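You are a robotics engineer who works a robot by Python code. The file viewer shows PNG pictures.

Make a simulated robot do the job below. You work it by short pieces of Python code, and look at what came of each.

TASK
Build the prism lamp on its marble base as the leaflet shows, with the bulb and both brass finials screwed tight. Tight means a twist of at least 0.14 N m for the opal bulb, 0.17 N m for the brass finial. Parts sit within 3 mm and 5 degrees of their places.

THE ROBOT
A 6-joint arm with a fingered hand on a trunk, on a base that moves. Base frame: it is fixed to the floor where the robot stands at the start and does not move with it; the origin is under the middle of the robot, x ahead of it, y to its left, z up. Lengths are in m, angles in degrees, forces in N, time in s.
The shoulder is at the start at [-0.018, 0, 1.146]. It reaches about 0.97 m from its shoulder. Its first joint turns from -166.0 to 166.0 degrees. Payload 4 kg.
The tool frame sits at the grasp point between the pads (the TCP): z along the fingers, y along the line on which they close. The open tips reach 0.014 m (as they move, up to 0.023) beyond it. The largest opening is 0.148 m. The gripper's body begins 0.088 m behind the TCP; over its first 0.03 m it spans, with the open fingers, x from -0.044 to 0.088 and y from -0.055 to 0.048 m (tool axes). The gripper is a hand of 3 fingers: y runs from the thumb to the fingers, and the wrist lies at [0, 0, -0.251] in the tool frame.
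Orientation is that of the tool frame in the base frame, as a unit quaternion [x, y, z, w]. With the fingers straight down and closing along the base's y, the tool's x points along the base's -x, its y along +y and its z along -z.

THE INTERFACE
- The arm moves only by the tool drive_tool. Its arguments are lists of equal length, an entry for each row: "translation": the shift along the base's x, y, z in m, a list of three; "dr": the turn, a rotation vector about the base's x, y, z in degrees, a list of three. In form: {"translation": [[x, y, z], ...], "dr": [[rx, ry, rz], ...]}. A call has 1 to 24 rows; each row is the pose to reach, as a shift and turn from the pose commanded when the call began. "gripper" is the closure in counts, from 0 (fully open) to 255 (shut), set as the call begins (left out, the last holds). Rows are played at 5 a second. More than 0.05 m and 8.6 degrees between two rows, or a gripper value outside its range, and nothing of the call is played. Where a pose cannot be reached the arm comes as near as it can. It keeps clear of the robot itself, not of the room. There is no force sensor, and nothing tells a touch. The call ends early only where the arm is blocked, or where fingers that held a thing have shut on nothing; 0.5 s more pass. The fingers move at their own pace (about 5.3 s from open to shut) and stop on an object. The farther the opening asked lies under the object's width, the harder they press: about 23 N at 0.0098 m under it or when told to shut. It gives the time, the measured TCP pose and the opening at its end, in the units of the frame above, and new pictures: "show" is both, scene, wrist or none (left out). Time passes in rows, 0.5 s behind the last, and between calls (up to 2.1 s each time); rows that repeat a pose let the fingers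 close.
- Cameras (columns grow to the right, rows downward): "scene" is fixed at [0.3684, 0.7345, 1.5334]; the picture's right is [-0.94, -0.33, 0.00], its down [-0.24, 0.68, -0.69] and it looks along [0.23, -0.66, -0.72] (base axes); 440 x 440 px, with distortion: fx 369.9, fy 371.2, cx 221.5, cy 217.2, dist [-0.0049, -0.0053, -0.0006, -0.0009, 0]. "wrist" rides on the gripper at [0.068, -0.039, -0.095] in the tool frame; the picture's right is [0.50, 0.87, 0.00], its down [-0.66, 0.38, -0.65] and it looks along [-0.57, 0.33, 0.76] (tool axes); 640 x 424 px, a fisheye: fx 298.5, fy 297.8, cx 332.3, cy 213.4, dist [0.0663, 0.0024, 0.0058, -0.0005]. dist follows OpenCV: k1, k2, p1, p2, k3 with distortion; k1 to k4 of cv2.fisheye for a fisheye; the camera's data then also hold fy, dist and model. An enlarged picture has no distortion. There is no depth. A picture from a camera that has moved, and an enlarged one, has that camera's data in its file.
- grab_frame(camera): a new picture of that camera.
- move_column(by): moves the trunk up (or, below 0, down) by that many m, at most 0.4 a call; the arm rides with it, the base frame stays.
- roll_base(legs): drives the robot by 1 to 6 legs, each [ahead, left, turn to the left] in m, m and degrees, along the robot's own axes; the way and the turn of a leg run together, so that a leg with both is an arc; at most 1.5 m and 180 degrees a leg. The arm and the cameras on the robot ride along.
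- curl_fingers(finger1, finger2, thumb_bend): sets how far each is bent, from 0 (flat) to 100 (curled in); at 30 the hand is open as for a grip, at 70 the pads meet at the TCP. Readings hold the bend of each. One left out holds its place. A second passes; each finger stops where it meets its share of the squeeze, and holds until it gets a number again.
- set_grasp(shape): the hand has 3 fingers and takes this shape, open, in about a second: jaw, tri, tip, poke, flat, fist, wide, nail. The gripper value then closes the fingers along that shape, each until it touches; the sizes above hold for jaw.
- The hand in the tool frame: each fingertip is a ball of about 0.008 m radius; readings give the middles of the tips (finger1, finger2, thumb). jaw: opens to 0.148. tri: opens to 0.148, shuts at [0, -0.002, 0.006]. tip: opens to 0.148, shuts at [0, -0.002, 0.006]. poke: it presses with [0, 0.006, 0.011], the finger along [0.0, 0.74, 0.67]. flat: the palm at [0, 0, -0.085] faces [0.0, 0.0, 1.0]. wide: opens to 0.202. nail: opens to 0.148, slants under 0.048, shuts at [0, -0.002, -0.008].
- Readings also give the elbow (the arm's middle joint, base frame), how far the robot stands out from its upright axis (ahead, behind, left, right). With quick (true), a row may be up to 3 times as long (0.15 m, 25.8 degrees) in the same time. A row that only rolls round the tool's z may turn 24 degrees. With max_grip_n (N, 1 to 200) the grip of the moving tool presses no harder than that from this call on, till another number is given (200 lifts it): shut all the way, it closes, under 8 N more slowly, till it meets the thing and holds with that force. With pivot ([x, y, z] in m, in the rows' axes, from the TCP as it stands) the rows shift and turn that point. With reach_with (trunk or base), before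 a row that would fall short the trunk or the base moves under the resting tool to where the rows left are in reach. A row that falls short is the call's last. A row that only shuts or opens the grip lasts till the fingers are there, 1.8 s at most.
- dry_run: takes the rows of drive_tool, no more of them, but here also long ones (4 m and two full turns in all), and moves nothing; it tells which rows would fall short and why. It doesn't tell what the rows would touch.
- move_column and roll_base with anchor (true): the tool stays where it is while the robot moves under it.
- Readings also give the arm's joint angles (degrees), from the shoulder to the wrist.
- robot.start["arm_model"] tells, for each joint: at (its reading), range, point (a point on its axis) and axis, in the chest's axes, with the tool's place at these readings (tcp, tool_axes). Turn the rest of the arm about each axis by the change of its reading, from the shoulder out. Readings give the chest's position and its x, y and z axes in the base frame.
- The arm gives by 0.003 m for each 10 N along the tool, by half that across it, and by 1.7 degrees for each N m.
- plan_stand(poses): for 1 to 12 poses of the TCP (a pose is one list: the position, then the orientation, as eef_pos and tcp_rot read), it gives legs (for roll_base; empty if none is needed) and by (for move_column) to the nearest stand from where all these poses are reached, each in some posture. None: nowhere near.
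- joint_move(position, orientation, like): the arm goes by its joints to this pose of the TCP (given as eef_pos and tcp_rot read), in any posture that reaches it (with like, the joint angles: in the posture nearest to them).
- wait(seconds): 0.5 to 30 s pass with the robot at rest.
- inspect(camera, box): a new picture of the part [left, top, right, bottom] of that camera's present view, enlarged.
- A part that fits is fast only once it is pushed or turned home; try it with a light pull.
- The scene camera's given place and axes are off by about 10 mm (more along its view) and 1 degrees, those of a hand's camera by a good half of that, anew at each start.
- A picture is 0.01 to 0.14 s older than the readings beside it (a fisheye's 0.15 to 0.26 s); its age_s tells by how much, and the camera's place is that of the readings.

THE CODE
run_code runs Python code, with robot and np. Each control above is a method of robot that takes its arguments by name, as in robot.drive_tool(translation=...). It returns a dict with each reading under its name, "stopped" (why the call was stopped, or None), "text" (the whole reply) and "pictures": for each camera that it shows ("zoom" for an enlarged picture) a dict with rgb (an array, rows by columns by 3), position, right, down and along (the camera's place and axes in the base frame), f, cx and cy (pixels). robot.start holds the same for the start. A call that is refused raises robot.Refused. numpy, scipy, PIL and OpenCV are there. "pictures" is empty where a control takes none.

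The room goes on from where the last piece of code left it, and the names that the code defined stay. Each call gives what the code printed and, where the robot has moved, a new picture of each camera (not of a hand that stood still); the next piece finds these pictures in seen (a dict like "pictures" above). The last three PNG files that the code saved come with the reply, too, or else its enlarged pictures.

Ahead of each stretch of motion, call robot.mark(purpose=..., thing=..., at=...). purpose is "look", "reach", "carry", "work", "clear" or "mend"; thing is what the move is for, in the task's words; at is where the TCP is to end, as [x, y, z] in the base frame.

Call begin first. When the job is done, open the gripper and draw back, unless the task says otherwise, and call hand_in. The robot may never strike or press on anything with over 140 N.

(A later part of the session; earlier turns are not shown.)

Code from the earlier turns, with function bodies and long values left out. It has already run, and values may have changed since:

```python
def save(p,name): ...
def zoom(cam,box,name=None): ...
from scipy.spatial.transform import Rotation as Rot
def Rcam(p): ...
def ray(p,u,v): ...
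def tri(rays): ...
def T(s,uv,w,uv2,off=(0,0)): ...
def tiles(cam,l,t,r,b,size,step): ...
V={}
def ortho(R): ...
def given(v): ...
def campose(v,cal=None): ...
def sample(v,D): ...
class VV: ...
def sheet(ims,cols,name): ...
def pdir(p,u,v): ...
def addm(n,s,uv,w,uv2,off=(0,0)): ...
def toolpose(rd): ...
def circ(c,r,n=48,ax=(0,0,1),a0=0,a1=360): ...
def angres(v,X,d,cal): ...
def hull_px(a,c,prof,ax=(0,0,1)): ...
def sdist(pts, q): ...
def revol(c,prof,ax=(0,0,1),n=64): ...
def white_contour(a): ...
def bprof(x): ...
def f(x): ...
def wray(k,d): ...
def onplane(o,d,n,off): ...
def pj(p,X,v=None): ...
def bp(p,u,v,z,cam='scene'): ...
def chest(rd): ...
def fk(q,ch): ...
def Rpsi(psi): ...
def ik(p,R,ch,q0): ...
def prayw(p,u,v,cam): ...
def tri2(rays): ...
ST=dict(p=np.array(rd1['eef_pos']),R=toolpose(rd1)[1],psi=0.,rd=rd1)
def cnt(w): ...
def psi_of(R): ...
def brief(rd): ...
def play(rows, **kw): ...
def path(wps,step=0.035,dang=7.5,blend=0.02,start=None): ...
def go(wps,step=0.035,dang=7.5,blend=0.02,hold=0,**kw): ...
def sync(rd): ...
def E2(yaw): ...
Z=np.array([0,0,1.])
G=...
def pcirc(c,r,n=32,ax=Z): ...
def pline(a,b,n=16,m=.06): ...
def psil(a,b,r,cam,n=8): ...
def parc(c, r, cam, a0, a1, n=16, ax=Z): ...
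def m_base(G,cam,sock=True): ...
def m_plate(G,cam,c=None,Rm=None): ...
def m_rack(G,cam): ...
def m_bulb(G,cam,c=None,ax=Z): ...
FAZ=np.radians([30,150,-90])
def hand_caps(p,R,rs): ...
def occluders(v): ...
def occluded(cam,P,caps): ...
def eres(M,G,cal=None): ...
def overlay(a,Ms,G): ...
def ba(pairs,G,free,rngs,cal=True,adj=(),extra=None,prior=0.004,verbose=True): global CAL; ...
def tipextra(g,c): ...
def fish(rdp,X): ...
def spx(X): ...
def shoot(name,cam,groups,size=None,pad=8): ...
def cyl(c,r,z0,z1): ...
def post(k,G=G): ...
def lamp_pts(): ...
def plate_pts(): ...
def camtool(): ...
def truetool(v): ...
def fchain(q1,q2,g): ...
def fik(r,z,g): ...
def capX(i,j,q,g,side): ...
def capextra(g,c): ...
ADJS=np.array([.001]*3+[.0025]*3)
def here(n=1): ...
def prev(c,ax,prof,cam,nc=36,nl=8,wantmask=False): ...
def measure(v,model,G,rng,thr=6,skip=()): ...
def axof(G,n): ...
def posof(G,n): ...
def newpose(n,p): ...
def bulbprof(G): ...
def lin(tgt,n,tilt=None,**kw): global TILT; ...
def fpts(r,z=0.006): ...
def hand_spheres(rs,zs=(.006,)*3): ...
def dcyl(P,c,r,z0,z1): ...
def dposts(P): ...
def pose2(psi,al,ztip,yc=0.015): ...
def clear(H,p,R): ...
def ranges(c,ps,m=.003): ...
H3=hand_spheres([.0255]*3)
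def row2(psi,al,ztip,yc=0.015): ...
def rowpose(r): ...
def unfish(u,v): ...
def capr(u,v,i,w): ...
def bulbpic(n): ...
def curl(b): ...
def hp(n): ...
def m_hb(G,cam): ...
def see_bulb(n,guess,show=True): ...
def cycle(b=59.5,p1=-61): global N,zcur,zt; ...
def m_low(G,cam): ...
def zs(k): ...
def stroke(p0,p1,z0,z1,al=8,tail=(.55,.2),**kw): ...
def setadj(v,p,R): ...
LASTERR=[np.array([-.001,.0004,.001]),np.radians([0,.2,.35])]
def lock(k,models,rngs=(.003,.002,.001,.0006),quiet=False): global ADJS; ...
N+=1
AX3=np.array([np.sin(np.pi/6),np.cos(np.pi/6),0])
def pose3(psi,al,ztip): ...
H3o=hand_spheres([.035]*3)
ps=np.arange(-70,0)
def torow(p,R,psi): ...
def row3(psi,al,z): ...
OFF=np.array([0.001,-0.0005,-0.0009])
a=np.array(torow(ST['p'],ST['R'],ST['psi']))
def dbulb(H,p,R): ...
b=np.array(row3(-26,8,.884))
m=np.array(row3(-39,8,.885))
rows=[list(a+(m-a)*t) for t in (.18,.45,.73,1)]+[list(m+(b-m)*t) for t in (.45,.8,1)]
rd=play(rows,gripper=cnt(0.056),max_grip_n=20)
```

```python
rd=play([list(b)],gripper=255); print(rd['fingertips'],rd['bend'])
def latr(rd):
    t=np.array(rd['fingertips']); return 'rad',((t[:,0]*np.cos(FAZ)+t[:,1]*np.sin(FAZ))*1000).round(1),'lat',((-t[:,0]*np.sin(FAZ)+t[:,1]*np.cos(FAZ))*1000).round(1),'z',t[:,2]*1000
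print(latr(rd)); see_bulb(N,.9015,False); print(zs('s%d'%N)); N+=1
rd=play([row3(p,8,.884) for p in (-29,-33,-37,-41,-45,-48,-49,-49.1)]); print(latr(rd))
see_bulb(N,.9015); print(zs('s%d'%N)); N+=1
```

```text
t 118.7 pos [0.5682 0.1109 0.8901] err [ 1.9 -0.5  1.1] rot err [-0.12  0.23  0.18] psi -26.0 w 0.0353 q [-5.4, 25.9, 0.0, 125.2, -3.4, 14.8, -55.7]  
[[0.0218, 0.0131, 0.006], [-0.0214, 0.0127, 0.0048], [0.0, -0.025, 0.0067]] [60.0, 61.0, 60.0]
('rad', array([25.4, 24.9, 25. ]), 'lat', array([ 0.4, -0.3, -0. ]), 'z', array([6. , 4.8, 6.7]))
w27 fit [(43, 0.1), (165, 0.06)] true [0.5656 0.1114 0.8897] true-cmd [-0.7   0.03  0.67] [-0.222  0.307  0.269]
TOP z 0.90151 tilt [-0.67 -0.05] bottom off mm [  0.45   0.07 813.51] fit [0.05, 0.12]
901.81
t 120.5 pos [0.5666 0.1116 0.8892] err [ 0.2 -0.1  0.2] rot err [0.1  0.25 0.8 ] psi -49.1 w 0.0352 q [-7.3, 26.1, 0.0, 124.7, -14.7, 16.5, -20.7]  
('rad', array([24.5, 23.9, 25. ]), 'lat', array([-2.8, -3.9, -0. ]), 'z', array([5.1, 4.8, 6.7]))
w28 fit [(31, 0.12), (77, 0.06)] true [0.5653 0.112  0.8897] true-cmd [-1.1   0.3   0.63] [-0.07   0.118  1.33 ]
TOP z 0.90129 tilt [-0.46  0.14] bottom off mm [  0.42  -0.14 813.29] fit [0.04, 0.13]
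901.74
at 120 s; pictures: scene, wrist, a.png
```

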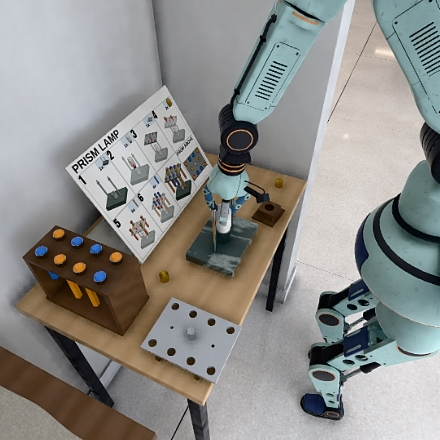

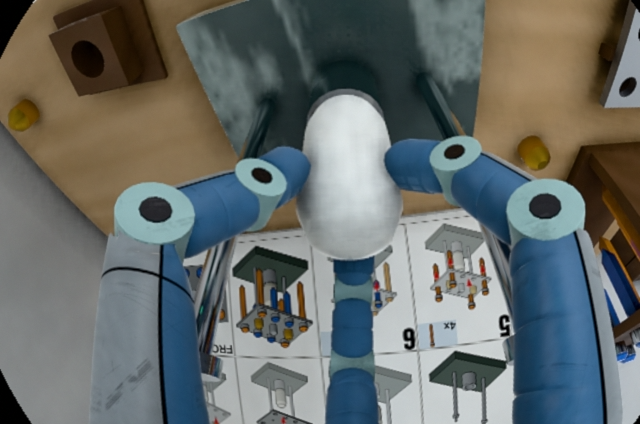

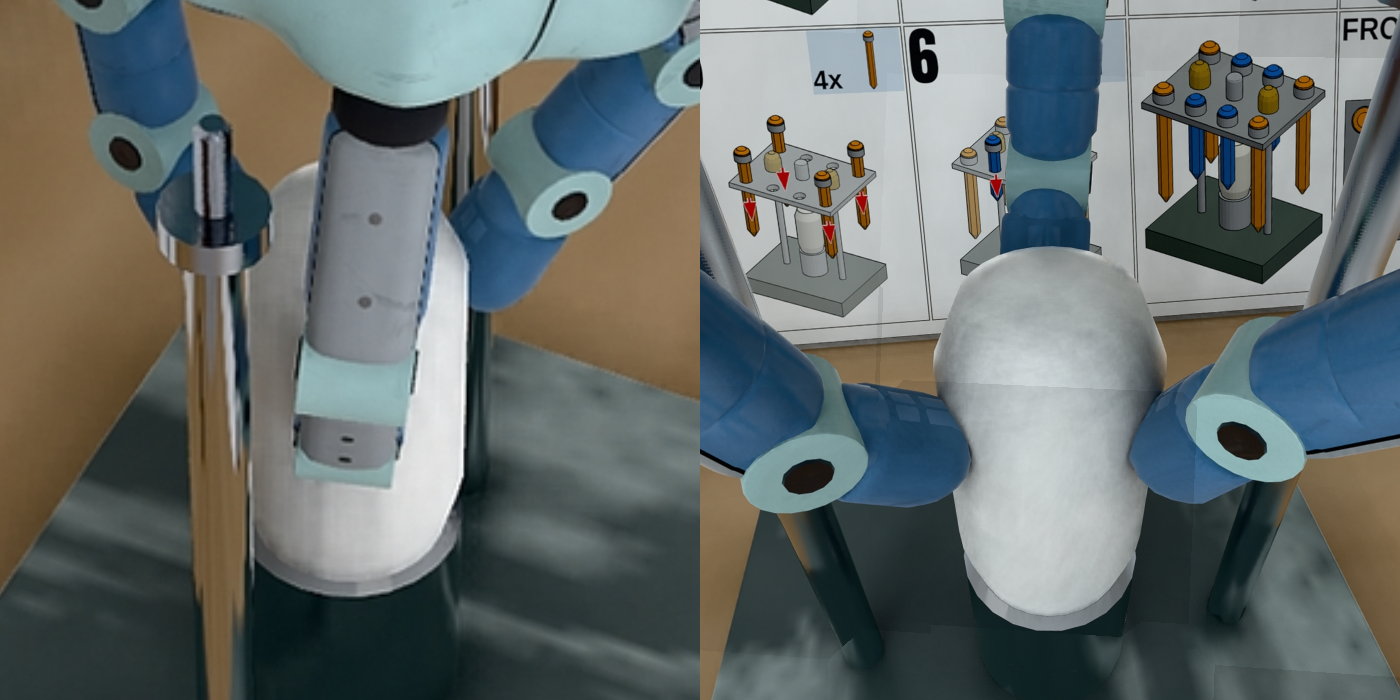

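```python
rd=robot.wait(seconds=0.5); ST['rd']=rd; brief(rd); print(latr(rd))
see_bulb(N,.9015,False); print(zs('s%d'%N)); N+=1
cur=row3(-49.1,8,.884)
rd=play([cur],gripper=cnt(.054)); print(latr(rd))
see_bulb(N,.9015); print(zs('s%d'%N)); N+=1
```

```text
t 121.0 pos [0.5665 0.1117 0.8892] err [ 0.1 -0.   0.2] rot err [0.09 0.26 0.95] psi -49.1 w 0.0352 q [-7.3, 26.1, 0.0, 124.7, -14.7, 16.5, -20.7]  
('rad', array([24.5, 24.2, 25. ]), 'lat', array([-2.8, -2.4, -0. ]), 'z', array([5.1, 4.9, 6.7]))
w29 fit [(32, 0.1), (80, 0.05)] true [0.5649 0.1124 0.8898] true-cmd [-1.44  0.65  0.79] [0.078 0.438 0.944]
TOP z 0.90140 tilt [-0.32  0.09] bottom off mm [  0.3   -0.15 813.4 ] fit [0.05, 0.09]
901.74
t 122.1 pos [0.5673 0.1119 0.8912] err [0.9 0.2 2.2] rot err [0.25 0.19 0.2 ] psi -49.1 w 0.0547 q [-7.4, 26.0, 0.0, 124.8, -14.8, 16.4, -20.0]  
('rad', array([35.6, 36.5, 34.5]), 'lat', array([-0.8, -0.2,  0.1]), 'z', array([5.5, 5.3, 5.6]))
w30 fit [(47, 0.11), (75, 0.05)] true [0.5644 0.1127 0.8903] true-cmd [-1.95  1.02  1.23] [0.183 0.349 0.334]
TOP z 0.90134 tilt [-0.43  0.13] bottom off mm [  0.4   -0.12 813.34] fit [0.04, 0.13]
901.73
at 122 s; pictures: scene, wrist, a.png
```

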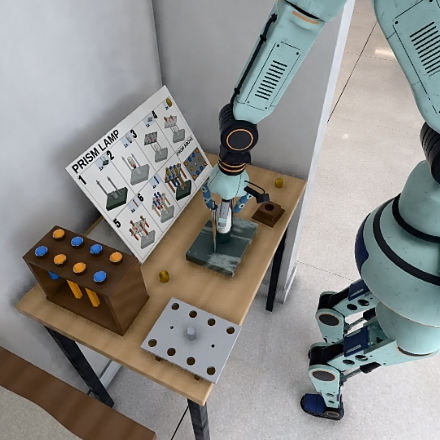

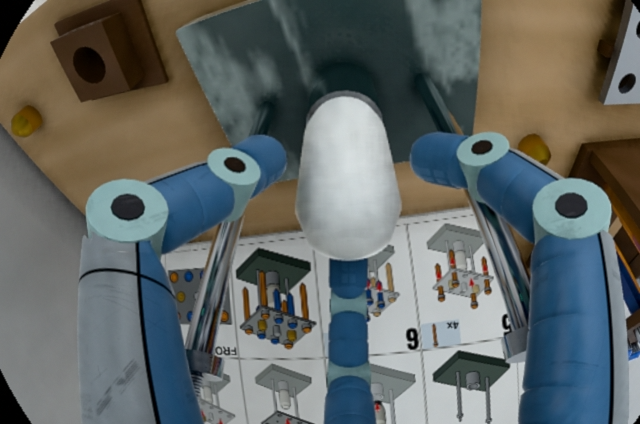

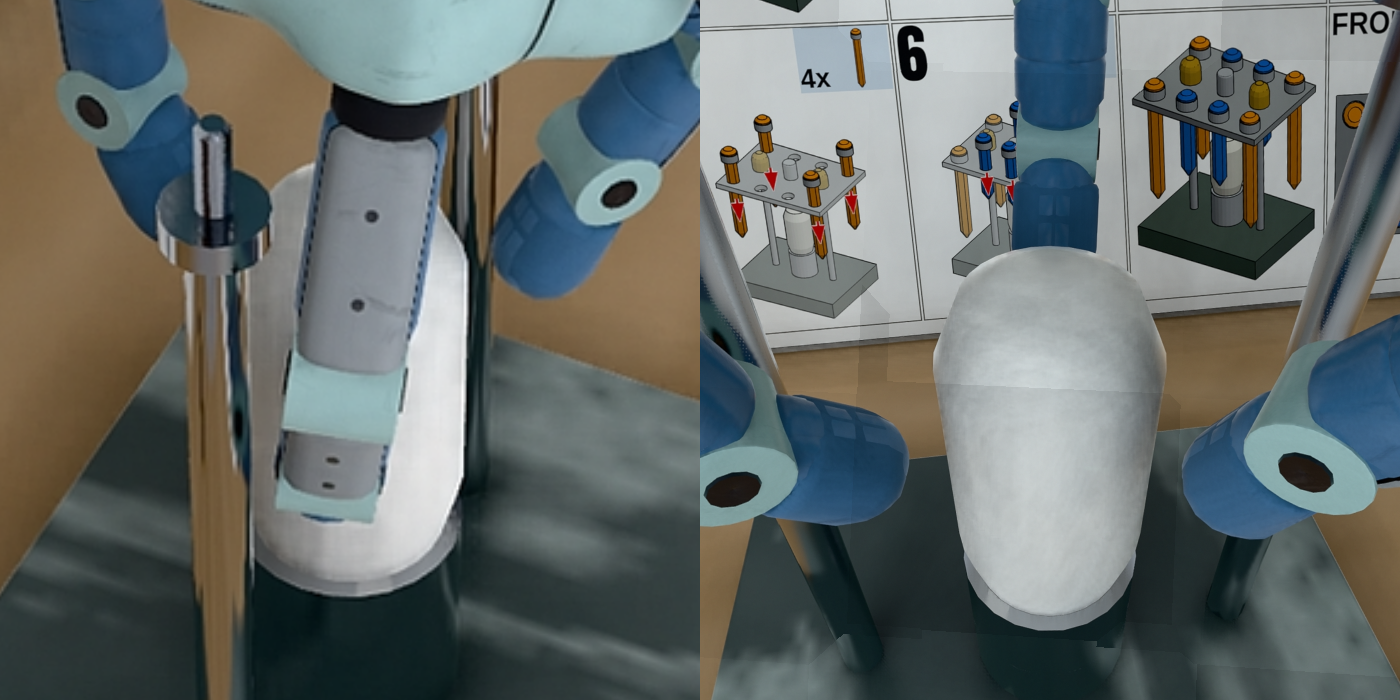

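```python
robot.mark(purpose='clear',thing='opal bulb',at=[0.565,0.112,0.995])
def path6(wps,step=0.035,dang=7.5,blend=0.02,start=None,tail=True):
    s0=torow(ST['p'],ST['R'],ST['psi']) if start is None else list(start)
    P=np.array([list(w)+[0,0][:6-len(w)] for w in [s0]+list(wps)],float)
    cost=lambda D: np.maximum(np.linalg.norm(D[:,:3],axis=1)/step,np.linalg.norm(D[:,3:],axis=1)/dang)
    s=np.r_[0,np.cumsum(np.maximum(cost(np.diff(P,axis=0)),1e-6))]; Nn=1500; u=np.linspace(0,s[-1],Nn)
    D=np.stack([np.interp(u,s,P[:,k]) for k in range(6)],1)
    h=int(min(blend/step/s[-1]*Nn/2,Nn/4))
    if len(P)>2 and h>0:
        for _ in range(2):
            E=np.vstack([2*D[0]-D[h:0:-1],D,2*D[-1]-D[-2:-h-2:-1]]); D=np.stack([np.convolve(E[:,k],np.ones(2*h+1)/(2*h+1),'valid') for k in range(6)],1)
    s=np.r_[0,np.cumsum(cost(np.diff(D,axis=0)))]; L=s[-1]; n=0
    while True:
        w=np.r_[[.45,.85] if start is None else [.8],np.ones(n),[.7,.35,.08] if tail else []]
        if w.max()*L/w.sum()<=1: break
        n+=1
    t=np.cumsum(w)/w.sum()*L
    rows=np.stack([np.interp(t,s,D[:,k]) for k in range(6)],1); rows[-1]=P[-1]
    return [list(r) for r in rows]
PC=np.array([G['px'],G['py']])
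rows=path6([row3(-39,8,.905),row3(-37.3,4,1.0),[0.556,0.25,0.995,-37.3],[PC[0],PC[1],0.89,-37.3],[PC[0],PC[1],0.83,-37.3]],step=0.04,blend=0.025)
print(len(rows),[round(float(clear(H3o,rowpose(r)[0]-OFF,rowpose(r)[1]))*1000,1) for r in rows],[round(float(dbulb(H3o,rowpose(r)[0]-OFF,rowpose(r)[1]))*1000,1) for r in rows[:4]])
print(np.array(rows).round(3)); print(play(rows,dry=True)['text'])
```

```text
16 [5.5, 9.9, 7.0, 17.7, 27.9, 28.4, 38.5, 63.2, 82.0, 103.7, 122.2, 143.4, 155.9, 156.0, 157.4, 157.9] [6.1, 11.5, 45.2, 82.6]
[[  0.566   0.112   0.896 -45.945  -2.191  -7.666]
 [  0.566   0.112   0.911 -39.989  -1.369  -7.745]
 [  0.566   0.112   0.949 -38.311  -0.95   -6.307]
 [  0.567   0.112   0.986 -37.636  -0.655  -4.743]
 [  0.565   0.137   1.003 -37.3    -0.413  -3.227]
 [  0.562   0.175   1.    -37.3    -0.276  -2.152]
 [  0.559   0.212   0.998 -37.3    -0.138  -1.077]
 [  0.556   0.25    0.993 -37.3    -0.014  -0.111]
 [  0.554   0.281   0.972 -37.3     0.      0.   ]
 [  0.553   0.311   0.949 -37.3     0.      0.   ]
 [  0.551   0.341   0.926 -37.3     0.      0.   ]
 [  0.55    0.371   0.904 -37.3     0.      0.   ]
 [  0.549   0.389   0.873 -37.3     0.      0.   ]
 [  0.549   0.389   0.846 -37.3     0.      0.   ]
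 [  0.549   0.389   0.833 -37.3     0.      0.   ]
 [  0.549   0.389   0.83  -37.3     0.      0.   ]]
every row is in reach
fingertips at the last pose, as now bent (base frame): [[0.534, 0.422, 0.825], [0.584, 0.385, 0.825], [0.527, 0.361, 0.825]]
at 122 s; pictures: scene, wrist
```

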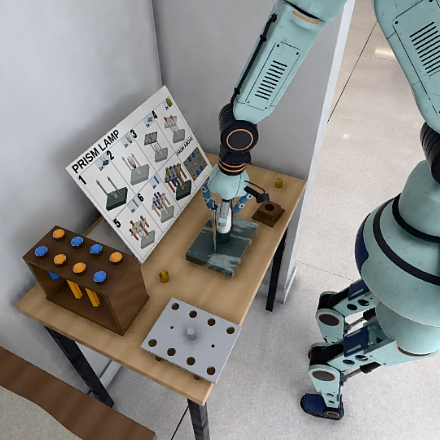

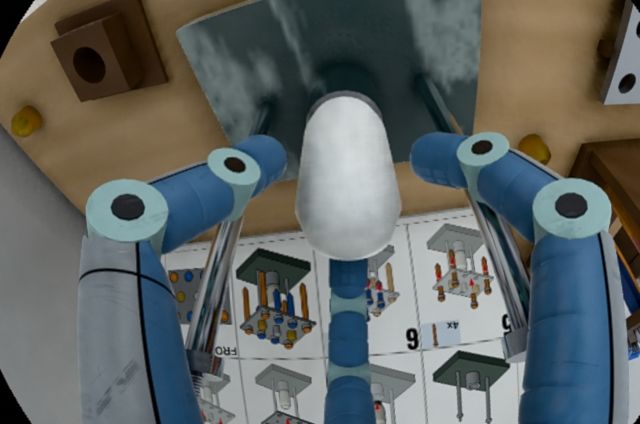

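```python
robot.mark(purpose='clear',thing='opal bulb',at=[0.566,0.112,1.0])
rows=path6([row3(-39,8,.902),row3(-37.3,3,0.996)],step=0.03,blend=0.015,tail=False)
print([round(float(clear(H3o,rowpose(r)[0]-OFF,rowpose(r)[1]))*1000,1) for r in rows])
rd=play(rows); assert not rd['stopped']
robot.mark(purpose='reach',thing='plate',at=[PC[0],PC[1],0.802])
rd=play(path6([[0.557,0.25,1.0,-37.3],[PC[0],PC[1],0.885,-37.3],[PC[0],PC[1],0.828,-37.3]],step=0.04,blend=0.03),gripper=cnt(.038))
shoot('w31','wrist',[plate_pts()],size=200); shoot('s31','scene',[lamp_pts()])
V['w31']['occ']=[(np.r_[PC,.785],np.r_[PC,.805],.013)]
M=lock('w31',[m_plate])
def m_knob(G,cam): return dict(k=prev(np.array([G['px'],G['py'],G['pz']]),Z,[(0,G['rk']),(G['hk']-.0015,G['rk']),(G['hk'],G['rk']-.0012)],cam))
V['w31']['occ']=[]
M+=ba([(k,m_knob) for k in ['w2','w31','s0','w0']],G,['rk','hk'],[.003,.002,.001],cal=False); print(G['rk'],G['hk'])
g=dict(G); V['s31']['occ']=[(post(0)+Z*.89,post(0)+Z*.84,.021)]; ba([('s31',m_base)],g,['bx','by','byaw'],[.002,.001,.0006],cal=False); print([(g[k]-G[k])*1000 for k in ['bx','by','byaw']])
sheet([overlay(VV(V['w31'],np.r_[PC,.79],.09,800),M,G),overlay(VV(V['w2'],np.r_[PC,.79],.03,800),M,G)],2,'a.png')
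```

```text
[5.1, 9.1, 9.0, 7.1, 14.4, 27.9]
t 123.8 pos [0.5674 0.11   1.0047] err [ 0.6 -1.5  3.6] rot err [-0.29 -0.07  0.31] psi -37.3 w 0.0547 q [-5.9, 13.4, 0.0, 118.4, -2.5, 39.2, -45.2]  
t 126.6 pos [0.547  0.3903 0.8283] err [-1.8  0.8  0.3] rot err [0.15 0.07 0.21] psi -37.3 w 0.0377 q [-37.3, 45.2, 0.0, 99.0, -7.2, 31.0, -9.6]  
w31 fit [(137, 0.06)] true [0.5458 0.3902 0.8287] true-cmd [-2.99  0.77  0.66] [-0.011  0.399  0.279]
rng 0.003 med mm [0.22, 0.19, 0.33, 0.13]
rng 0.002 med mm [0.17, 0.18, 0.31, 0.11]
rng 0.001 med mm [0.15, 0.16, 0.21, 0.11]
0.009876784685425672 0.025919914720517395
rng 0.002 med mm [0.5]
rng 0.001 med mm [0.18]
rng 0.0006 med mm [0.17]
[np.float64(0.0012833203320017361), np.float64(0.2081409679902252), np.float64(-3.7224755341904725)]
at 127 s; pictures: scene, wrist, a.png
```

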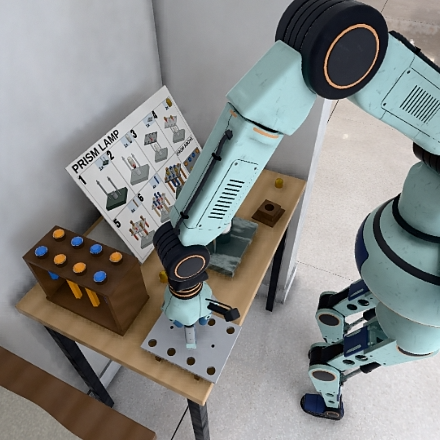

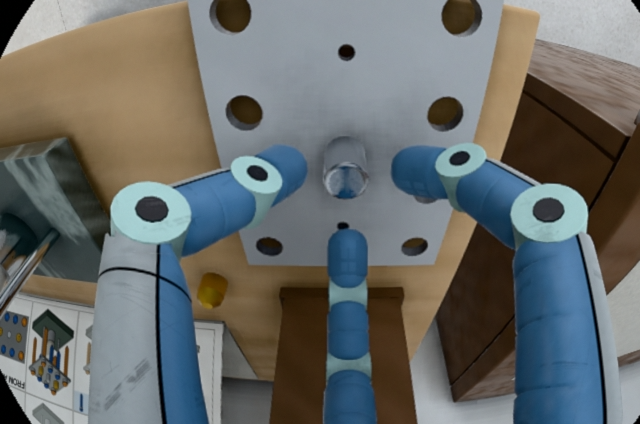

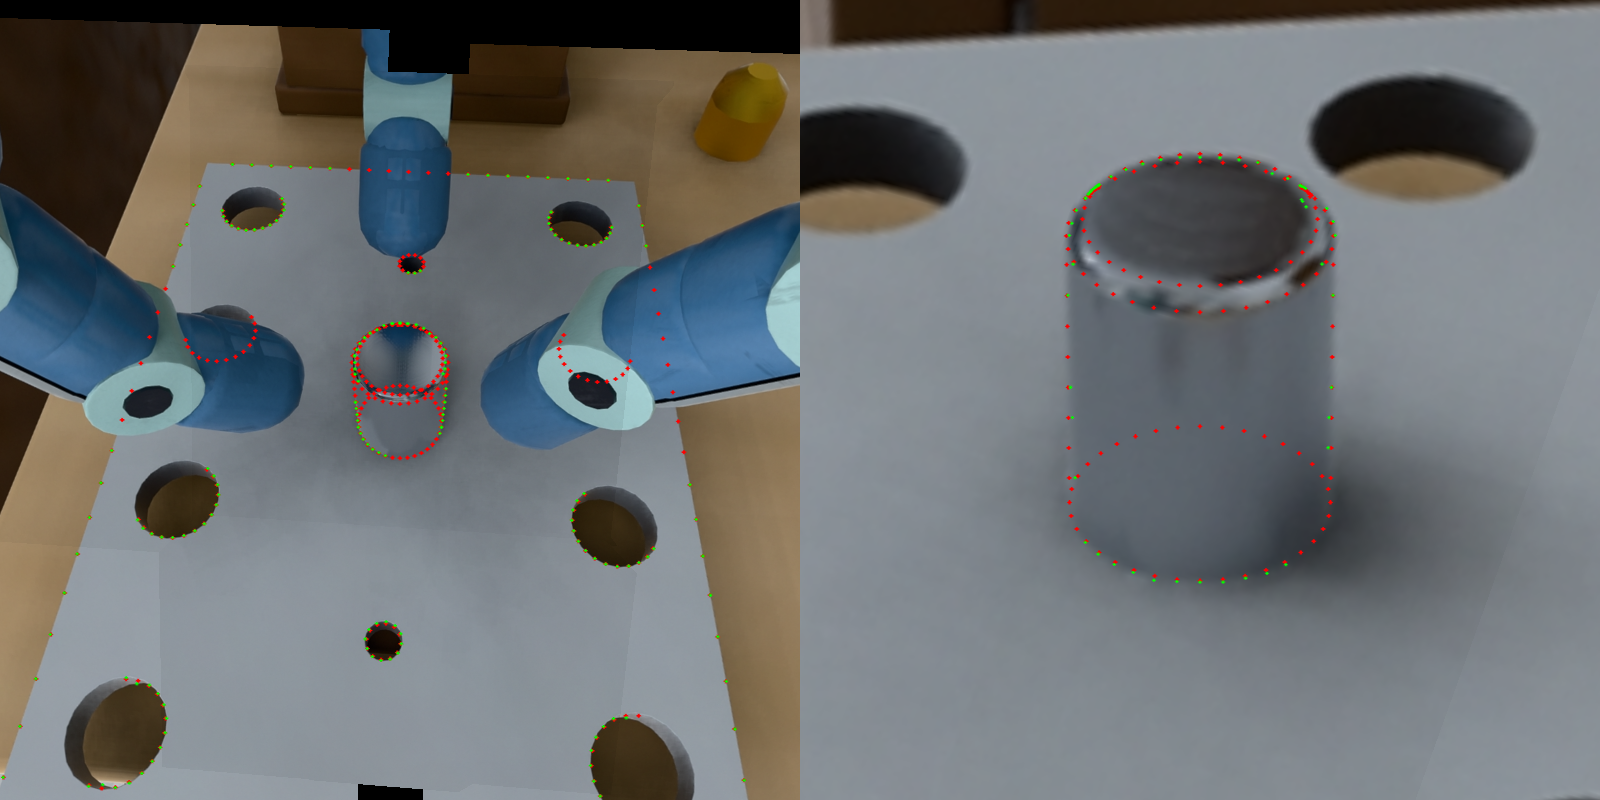

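```python
tgt=[PC[0]+.0028,PC[1]-.0007,0.801,-37.3]
rd=play(path6([tgt],step=0.012),gripper=cnt(.032))
rd=play([tgt],gripper=255,max_grip_n=23); print(latr(rd))
robot.mark(purpose='carry',thing='plate',at=[0.566,0.112,0.978])
rd=play([tgt[:2]+[z,-37.3] for z in (.803,.808,.816,.826,.833,.835)]); print(latr(rd))
```

```text
t 128.0 pos [0.5518 0.3882 0.8005] err [ 0.2 -0.6 -0.5] rot err [0.15 0.07 0.21] psi -37.3 w 0.031 q [-36.8, 48.6, 0.0, 97.6, -7.5, 29.0, -9.7]  
t 130.1 pos [0.5517 0.388  0.8008] err [ 0.1 -0.8 -0.2] rot err [0.15 0.07 0.21] psi -37.3 w 0.0132 q [-36.8, 48.5, 0.0, 97.7, -7.6, 29.0, -9.6]  
('rad', array([15.4, 14.4, 15.5]), 'lat', array([ 0.6, -1.1, -0. ]), 'z', array([6.6, 5.4, 5.8]))
t 132.1 pos [0.5505 0.3895 0.8354] err [-1.1  0.7  0.4] rot err [0.15 0.07 0.21] psi -37.3 w 0.0136 q [-37.1, 44.4, 0.0, 98.7, -6.9, 32.1, -10.1]  
('rad', array([15.4, 13.7, 15.5]), 'lat', array([ 0.6,  0.5, -0. ]), 'z', array([6.6, 5.2, 5.8]))
at 132 s; pictures: scene, wrist
```

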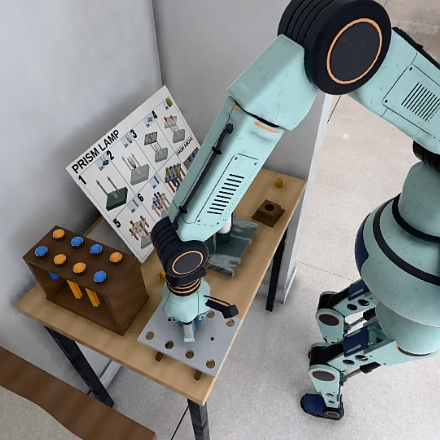

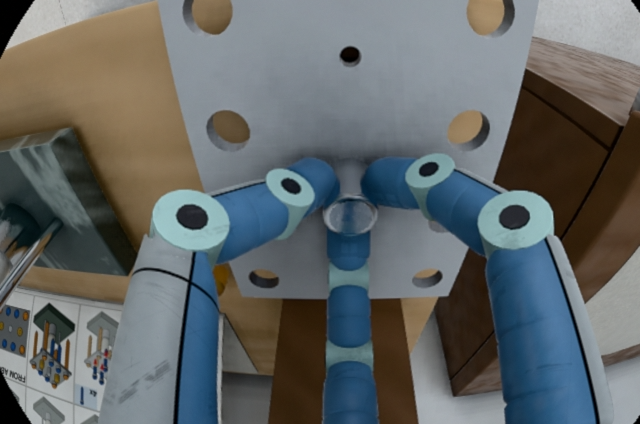

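```python
def platepose(G,n='Q'): return posof(G,n),(Rot.from_rotvec([G[n+'tiltx'],G[n+'tilty'],0])*Rot.from_euler('z',G[n+'yaw'])).as_matrix()
def m_hp(G,cam): return m_plate(G,cam,*platepose(G))
def setplate(c,R):
    y=np.arctan2(R[1,0]-R[0,1],R[0,0]+R[1,1]); t=Rot.from_matrix(R@Rot.from_euler('z',-y).as_matrix()).as_rotvec()
    G.update(Qx=c[0],Qy=c[1],Qz=c[2],Qtiltx=t[0],Qtilty=t[1],Qyaw=y)
QF=['Qx','Qy','Qz','Qtiltx','Qtilty','Qyaw']
shoot('w32','wrist',[cyl(PC,.1,.80,.82)],size=200); v=V['w32']; setadj(v,*v['cmd'])
setplate(ST['p']-Z*.021,Rot.from_euler('z',G['pyaw']).as_matrix())
M=ba([('w32',m_hp)],G,QF,[.005,.003,.002,.001,.0005],cal=False)
def inhand(k):
    p,R=truetool(V[k]); c,Rp=platepose(G); return R.T@(c-p),R.T@Rp
IH=inhand('w32'); print(IH,np.degrees([G[k] for k in QF[3:]]))
sheet([overlay(VV(v,posof(G,'Q'),.1,800),M,G)],1,'a.png')
```

```text
rng 0.005 med mm [0.1]
rng 0.003 med mm [0.09]
rng 0.002 med mm [0.09]
rng 0.001 med mm [0.08]
rng 0.0005 med mm [0.07]
(array([0.0004, 0.0004, 0.0209]), array([[-0.8625,  0.5054,  0.0245],
       [ 0.505 ,  0.8629, -0.0217],
       [-0.0321, -0.0063, -0.9995]])) [ 0.137  -1.8705 -6.947 ]
at 132 s; pictures: a.png
```

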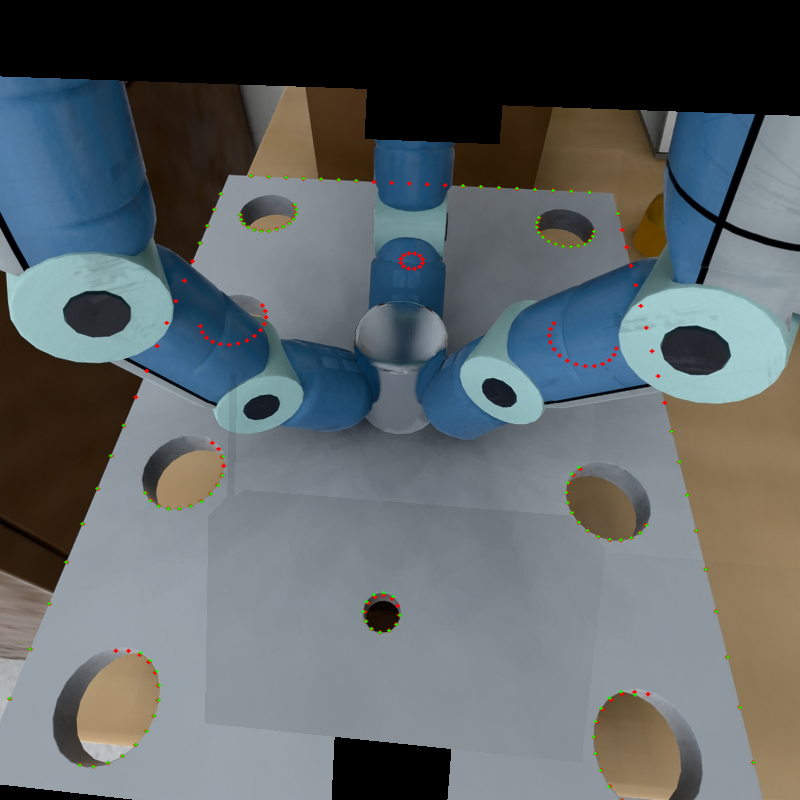

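```python
def cmd_for(c,Rp,IH,err,psi):
    R=Rp@IH[1].T; p=c-R@IH[0]; return torow(p-err[0],Rot.from_rotvec(-err[1]).as_matrix()@R,psi)
RB=Rot.from_euler('z',G['byaw']).as_matrix(); ZT=G['zcol']+.018
e0=[np.array([-.001,.0002,.0006]),np.radians([-.05,.3,.28])]
t=cmd_for(post(0)+Z*(ZT+.008+.007),RB,IH,e0,52); print(t)
rows=path6([[0.548,0.388,0.90,-30,0,0],[0.553,0.33,1.022,5,t[4]/2,t[5]/2],[t[0],t[1]+.01,1.024]+t[3:],t],step=.032,dang=7,blend=.025)
print(len(rows)); print(np.array(rows).round(3))
rd=play(rows); print(latr(rd))
shoot('w33','wrist',[cyl(post(0),.11,.97,.985)],size=200); shoot('s33','scene',[cyl(post(0),.11,.97,.985),lamp_pts()])
sheet([VV(V['s33'],post(0)+Z*.95,.13,900)],1,'a.png')
```

```text
[np.float64(0.567686798961371), np.float64(0.11254485318812442), np.float64(1.0020318826593593), np.float64(52.08617539447256), np.float64(-1.8226267074525064), np.float64(-0.4171087283182969)]
17
[[  0.551   0.389   0.849 -35.699   0.      0.   ]
 [  0.549   0.388   0.876 -32.675  -0.     -0.   ]
 [  0.548   0.384   0.907 -27.734  -0.062  -0.014]
 [  0.549   0.373   0.932 -20.796  -0.24   -0.055]
 [  0.55    0.361   0.956 -13.858  -0.42   -0.096]
 [  0.551   0.35    0.98   -6.921  -0.601  -0.138]
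 [  0.552   0.338   1.005   0.017  -0.782  -0.179]
 [  0.554   0.321   1.021   6.955  -0.948  -0.217]
 [  0.556   0.291   1.022  13.894  -1.083  -0.248]
 [  0.558   0.26    1.023  20.833  -1.218  -0.279]
 [  0.56    0.23    1.023  27.772  -1.352  -0.309]
 [  0.562   0.199   1.023  34.711  -1.486  -0.34 ]
 [  0.564   0.169   1.024  41.65   -1.621  -0.371]
 [  0.567   0.138   1.024  48.589  -1.755  -0.402]
 [  0.568   0.119   1.014  51.886  -1.819  -0.416]
 [  0.568   0.114   1.004  52.084  -1.823  -0.417]
 [  0.568   0.113   1.002  52.086  -1.823  -0.417]]
t 136.0 pos [0.5676 0.1122 1.0023] err [-0.1 -0.3  0.3] rot err [0.08 0.08 0.38] psi 52.1 w 0.0136 q [-6.7, 14.9, 0.0, 116.1, -3.7, 42.7, -133.1]  
('rad', array([16.3, 13.7, 15.5]), 'lat', array([-1.3,  0.5, -0. ]), 'z', array([5.5, 5.2, 5.8]))
at 136 s; pictures: scene, wrist, a.png
```

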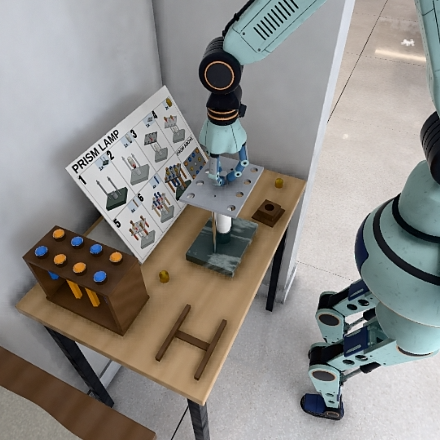

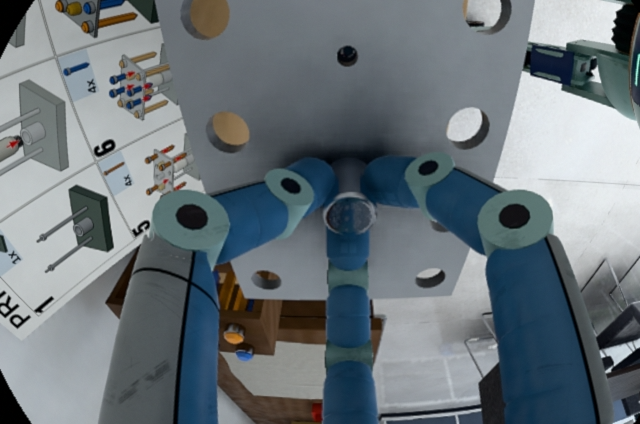

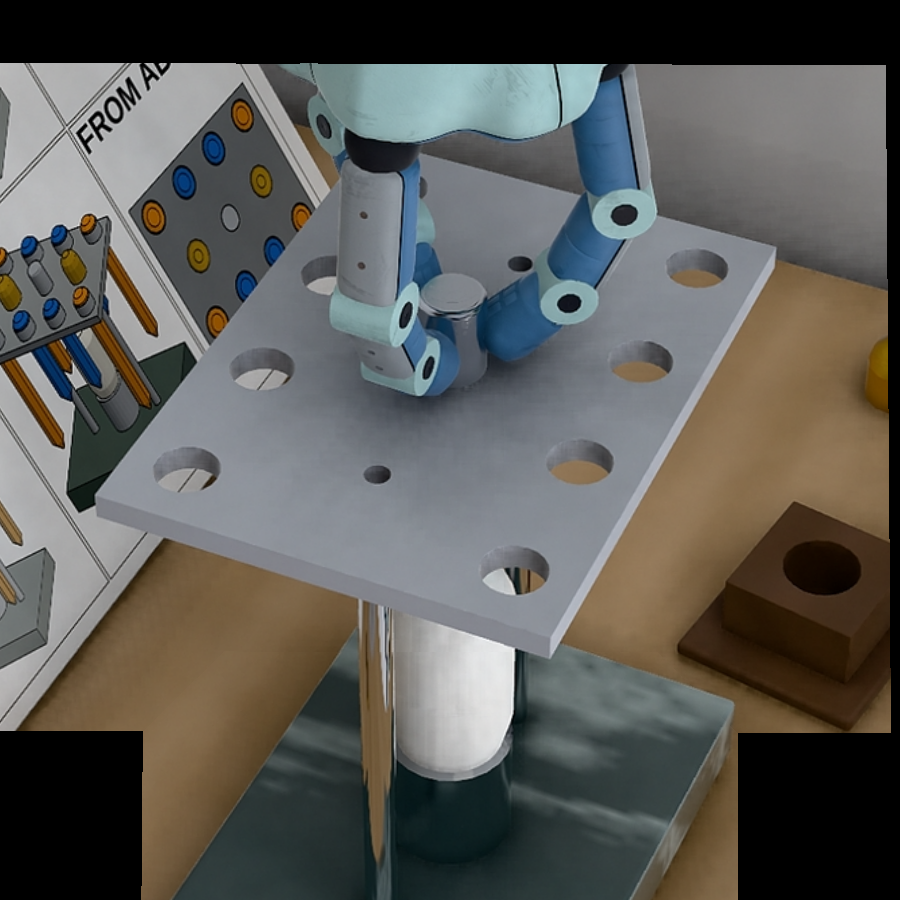

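```python
def see_plate(n,zg):
    global IH
    s,w='s%d'%n,'w%d'%n
    setplate(post(0)+Z*zg,RB)
    M=ba([(s,m_hp)],G,QF,[.004,.003,.002,.001,.0006],cal=False,verbose=False)
    c,Rp=platepose(G); R=Rp@IH[1].T; setadj(V[w],c-R@IH[0],R)
    global ADJS; ADJS=np.array([.002]*3+[.005]*3)
    M=ba([(s,m_hp),(w,m_hp)],G,QF,[.002,.001,.0006],cal=False,adj=[w],verbose=False)
    c,Rp=platepose(G); IH=inhand(w)
    print('plate',c,'tilt',np.degrees([G['Qtiltx'],G['Qtilty']]).round(2),'dyaw',round(np.degrees(G['Qyaw']-G['byaw']),2),'fit',[round(float(np.median(np.abs(eres(m,G)*m['L'])))*1000,2) for m in M])
    for k in (1,-1): print(' hole',k,((c+Rp@[.05*k,0,-.008]-post(k)-Z*ZT)*1000).round(2))
    p,R=truetool(V[w]); cp,cR=V[w]['cmd']; LASTERR[:]=[p-cp,Rot.from_matrix(R@cR.T).as_rotvec()]; print(' true-cmd',LASTERR[0]*1000,np.degrees(LASTERR[1]),IH[0])
    return M
M=see_plate(33,.9817)
V['w33']['tiles'].append(zoom('wrist',[317,25,377,85]))
a=VV(V['w33'],post(-1)+Z*ZT,.008,700); a.dots(circ(post(-1)+Z*ZT,.002),(255,255,0)); a.dots(circ(post(-1)+Z*(ZT-.0015),.003),(255,255,0))
sheet([overlay(a,M,G),overlay(VV(V['s33'],post(0)+Z*.98,.11,700),M,G)],2,'a.png')
```

```text
plate [0.5655 0.1124 0.9829] tilt [ 0.44 -0.12] dyaw 1.34 fit [0.09, 0.09]
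 hole 1 [-1.79  0.63  8.54]
 hole -1 [0.52 0.36 7.76]
 true-cmd [-1.7482  0.6009  1.8434] [-0.0494  0.0007  0.5078] [0.0004 0.0004 0.021 ]
at 136 s; pictures: a.png
```

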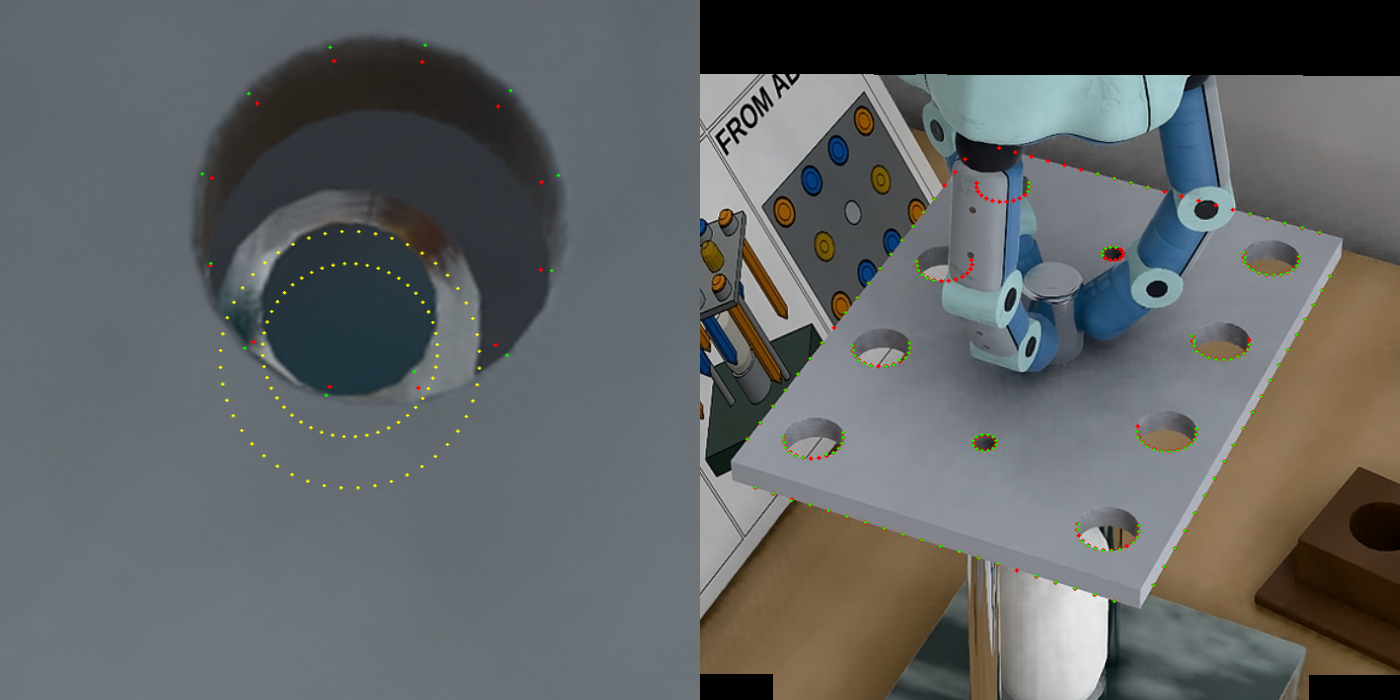

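```python
def cur6(): return np.array(torow(ST['p'],ST['R'],ST['psi']))
def nudge(d,ts=(.5,.9,1),**kw):
    a=cur6(); d=np.r_[d,np.zeros(6-len(d))]; return play([list(a+d*t) for t in ts],**kw)
G['rsm']=.0036
rd=nudge([.0005,.0005,-.0058,-1.35,-.35,.1])
shoot('w34','wrist',[cyl(post(0),.11,.97,.985)],size=200); shoot('s34','scene',[cyl(post(0),.11,.97,.985)])
M=see_plate(34,.9765)
V['w34']['tiles'].append(zoom('wrist',[317,25,377,85]))
a=VV(V['w34'],post(-1)+Z*ZT,.008,700); a.dots(circ(post(-1)+Z*ZT,.002),(255,255,0)); a.dots(circ(post(-1)+Z*(ZT-.0015),.003),(255,255,0))
sheet([overlay(a,M,G),overlay(VV(V['s34'],post(0)+Z*.98,.11,700),M,G)],2,'a.png')
```

```text
t 137.0 pos [0.5673 0.1127 0.9974] err [-0.9 -0.3  1.2] rot err [ 0.06 -0.04  0.24] psi 50.7 w 0.0136 q [-6.9, 15.6, 0.0, 116.3, -4.5, 41.8, -130.8]  
plate [0.5663 0.1125 0.9767] tilt [ 0.03 -0.23] dyaw -0.06 fit [0.08, 0.08]
 hole 1 [0.2  0.5  2.01]
 hole -1 [0.09 0.51 1.91]
 true-cmd [-1.5236  0.3181  1.4692] [-0.1539 -0.164   0.4044] [0.0004 0.0004 0.021 ]
at 137 s; pictures: scene, wrist, a.png
```

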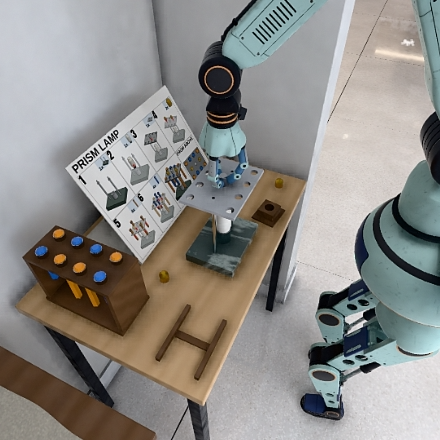

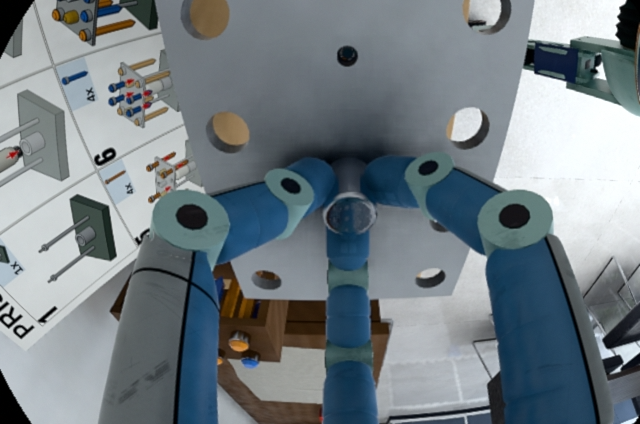

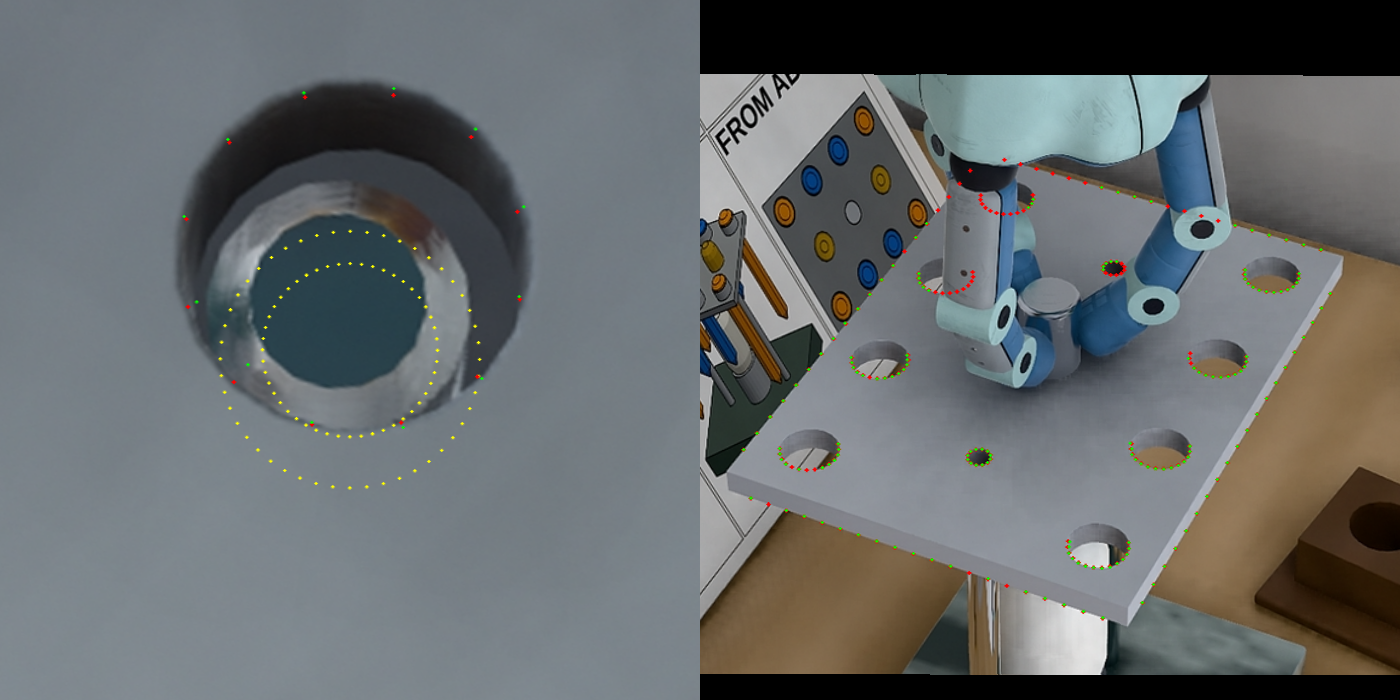

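```python
a=cur6(); a[:2]+=[-.0002,.0004]
rd=play([list(a-[0,0,d,0,0,0]) for d in (.001,.003,.006,.010,.014,.0175,.0194,.0197)]); print(latr(rd))
shoot('w35','wrist',[cyl(post(0),.11,.95,.96)],size=200); shoot('s35','scene',[cyl(post(0),.11,.95,.96)])
M=see_plate(35,.9572)
sheet([VV(V['w35'],post(-1)+Z*.96,.02,700),VV(V['s35'],post(0)+Z*.96,.11,700)],2,'a.png')
```

```text
t 139.1 pos [0.5671 0.1139 0.9784] err [-0.9  0.5  1.9] rot err [-0.04 -0.09  0.34] psi 50.7 w 0.0136 q [-7.1, 17.6, 0.0, 117.2, -4.8, 39.0, -130.3]  
('rad', array([15.1, 13.7, 15.5]), 'lat', array([-1.1,  0.5, -0. ]), 'z', array([5.9, 5.2, 5.8]))
plate [0.5657 0.1136 0.9577] tilt [-0.2  -0.05] dyaw -0.34 fit [0.07, 0.08]
 hole 1 [ -0.11   1.56 -17.22]
 hole -1 [ -0.7    1.63 -16.89]
 true-cmd [-1.7807  1.0282  2.1277] [-0.2476  0.0231  0.3687] [0.0004 0.0004 0.021 ]
at 139 s; pictures: scene, wrist, a.png
```

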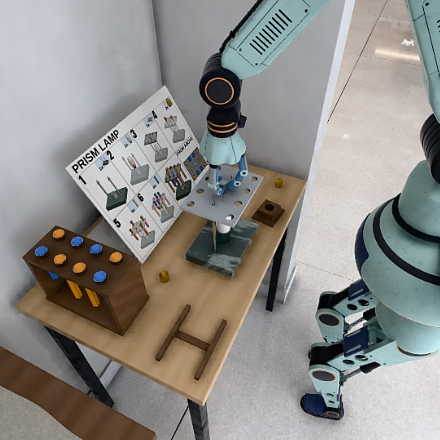

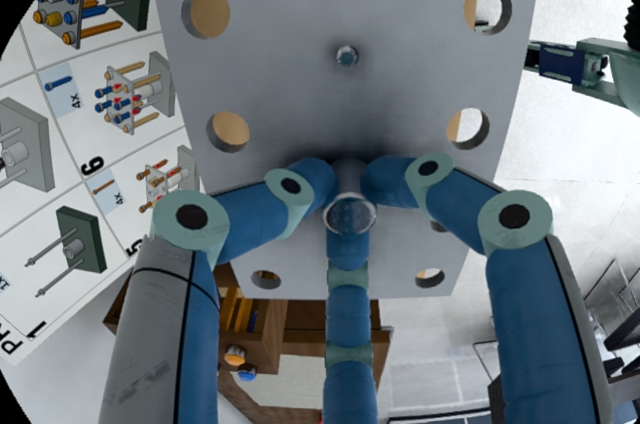

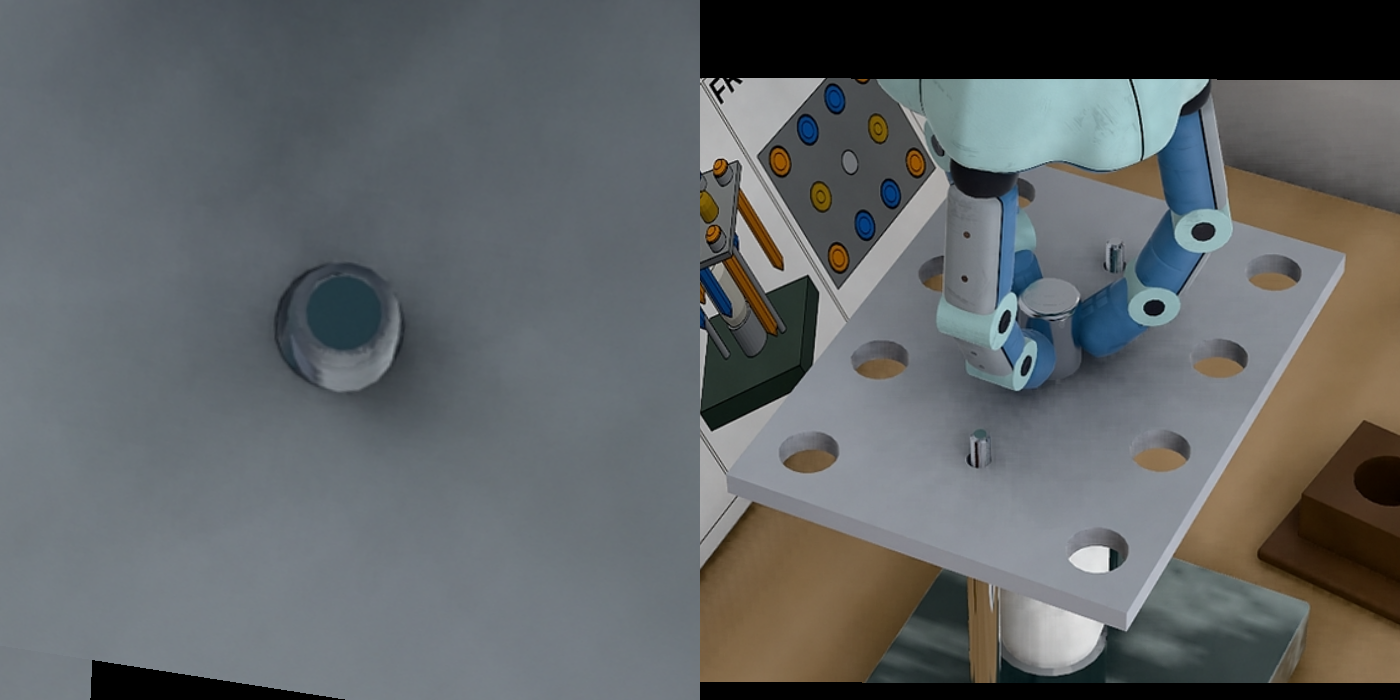

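```python
G.update(nr0=.012,nh1=.014,nh2=.022,nr2=.0105,nh3=.029,nr3=.005,ztab=.7565,f1x=.4745,f1y=-.1735,f2x=.672,f2y=.265)
def finprof(G): return [(0,G['nr0']),(G['nh1'],G['nr0']),(G['nh2'],G['nr2']),(G['nh3'],G['nr3'])]
ims=[VV(V[k],[G[n+'x'],G[n+'y'],.77],.03,400) for n,ks in [('f1',['s0','w0','w1']),('f2',['s0','w0','w2']),('f2',['w31','w8','w13'])] for k in ks]
for a,n in zip(ims,['f1']*3+['f2']*6): a.dots(revol([G[n+'x'],G[n+'y'],G['ztab']],finprof(G),n=24))
sheet(ims,3,'a.png')
```

```text
at 139 s; pictures: a.png
```

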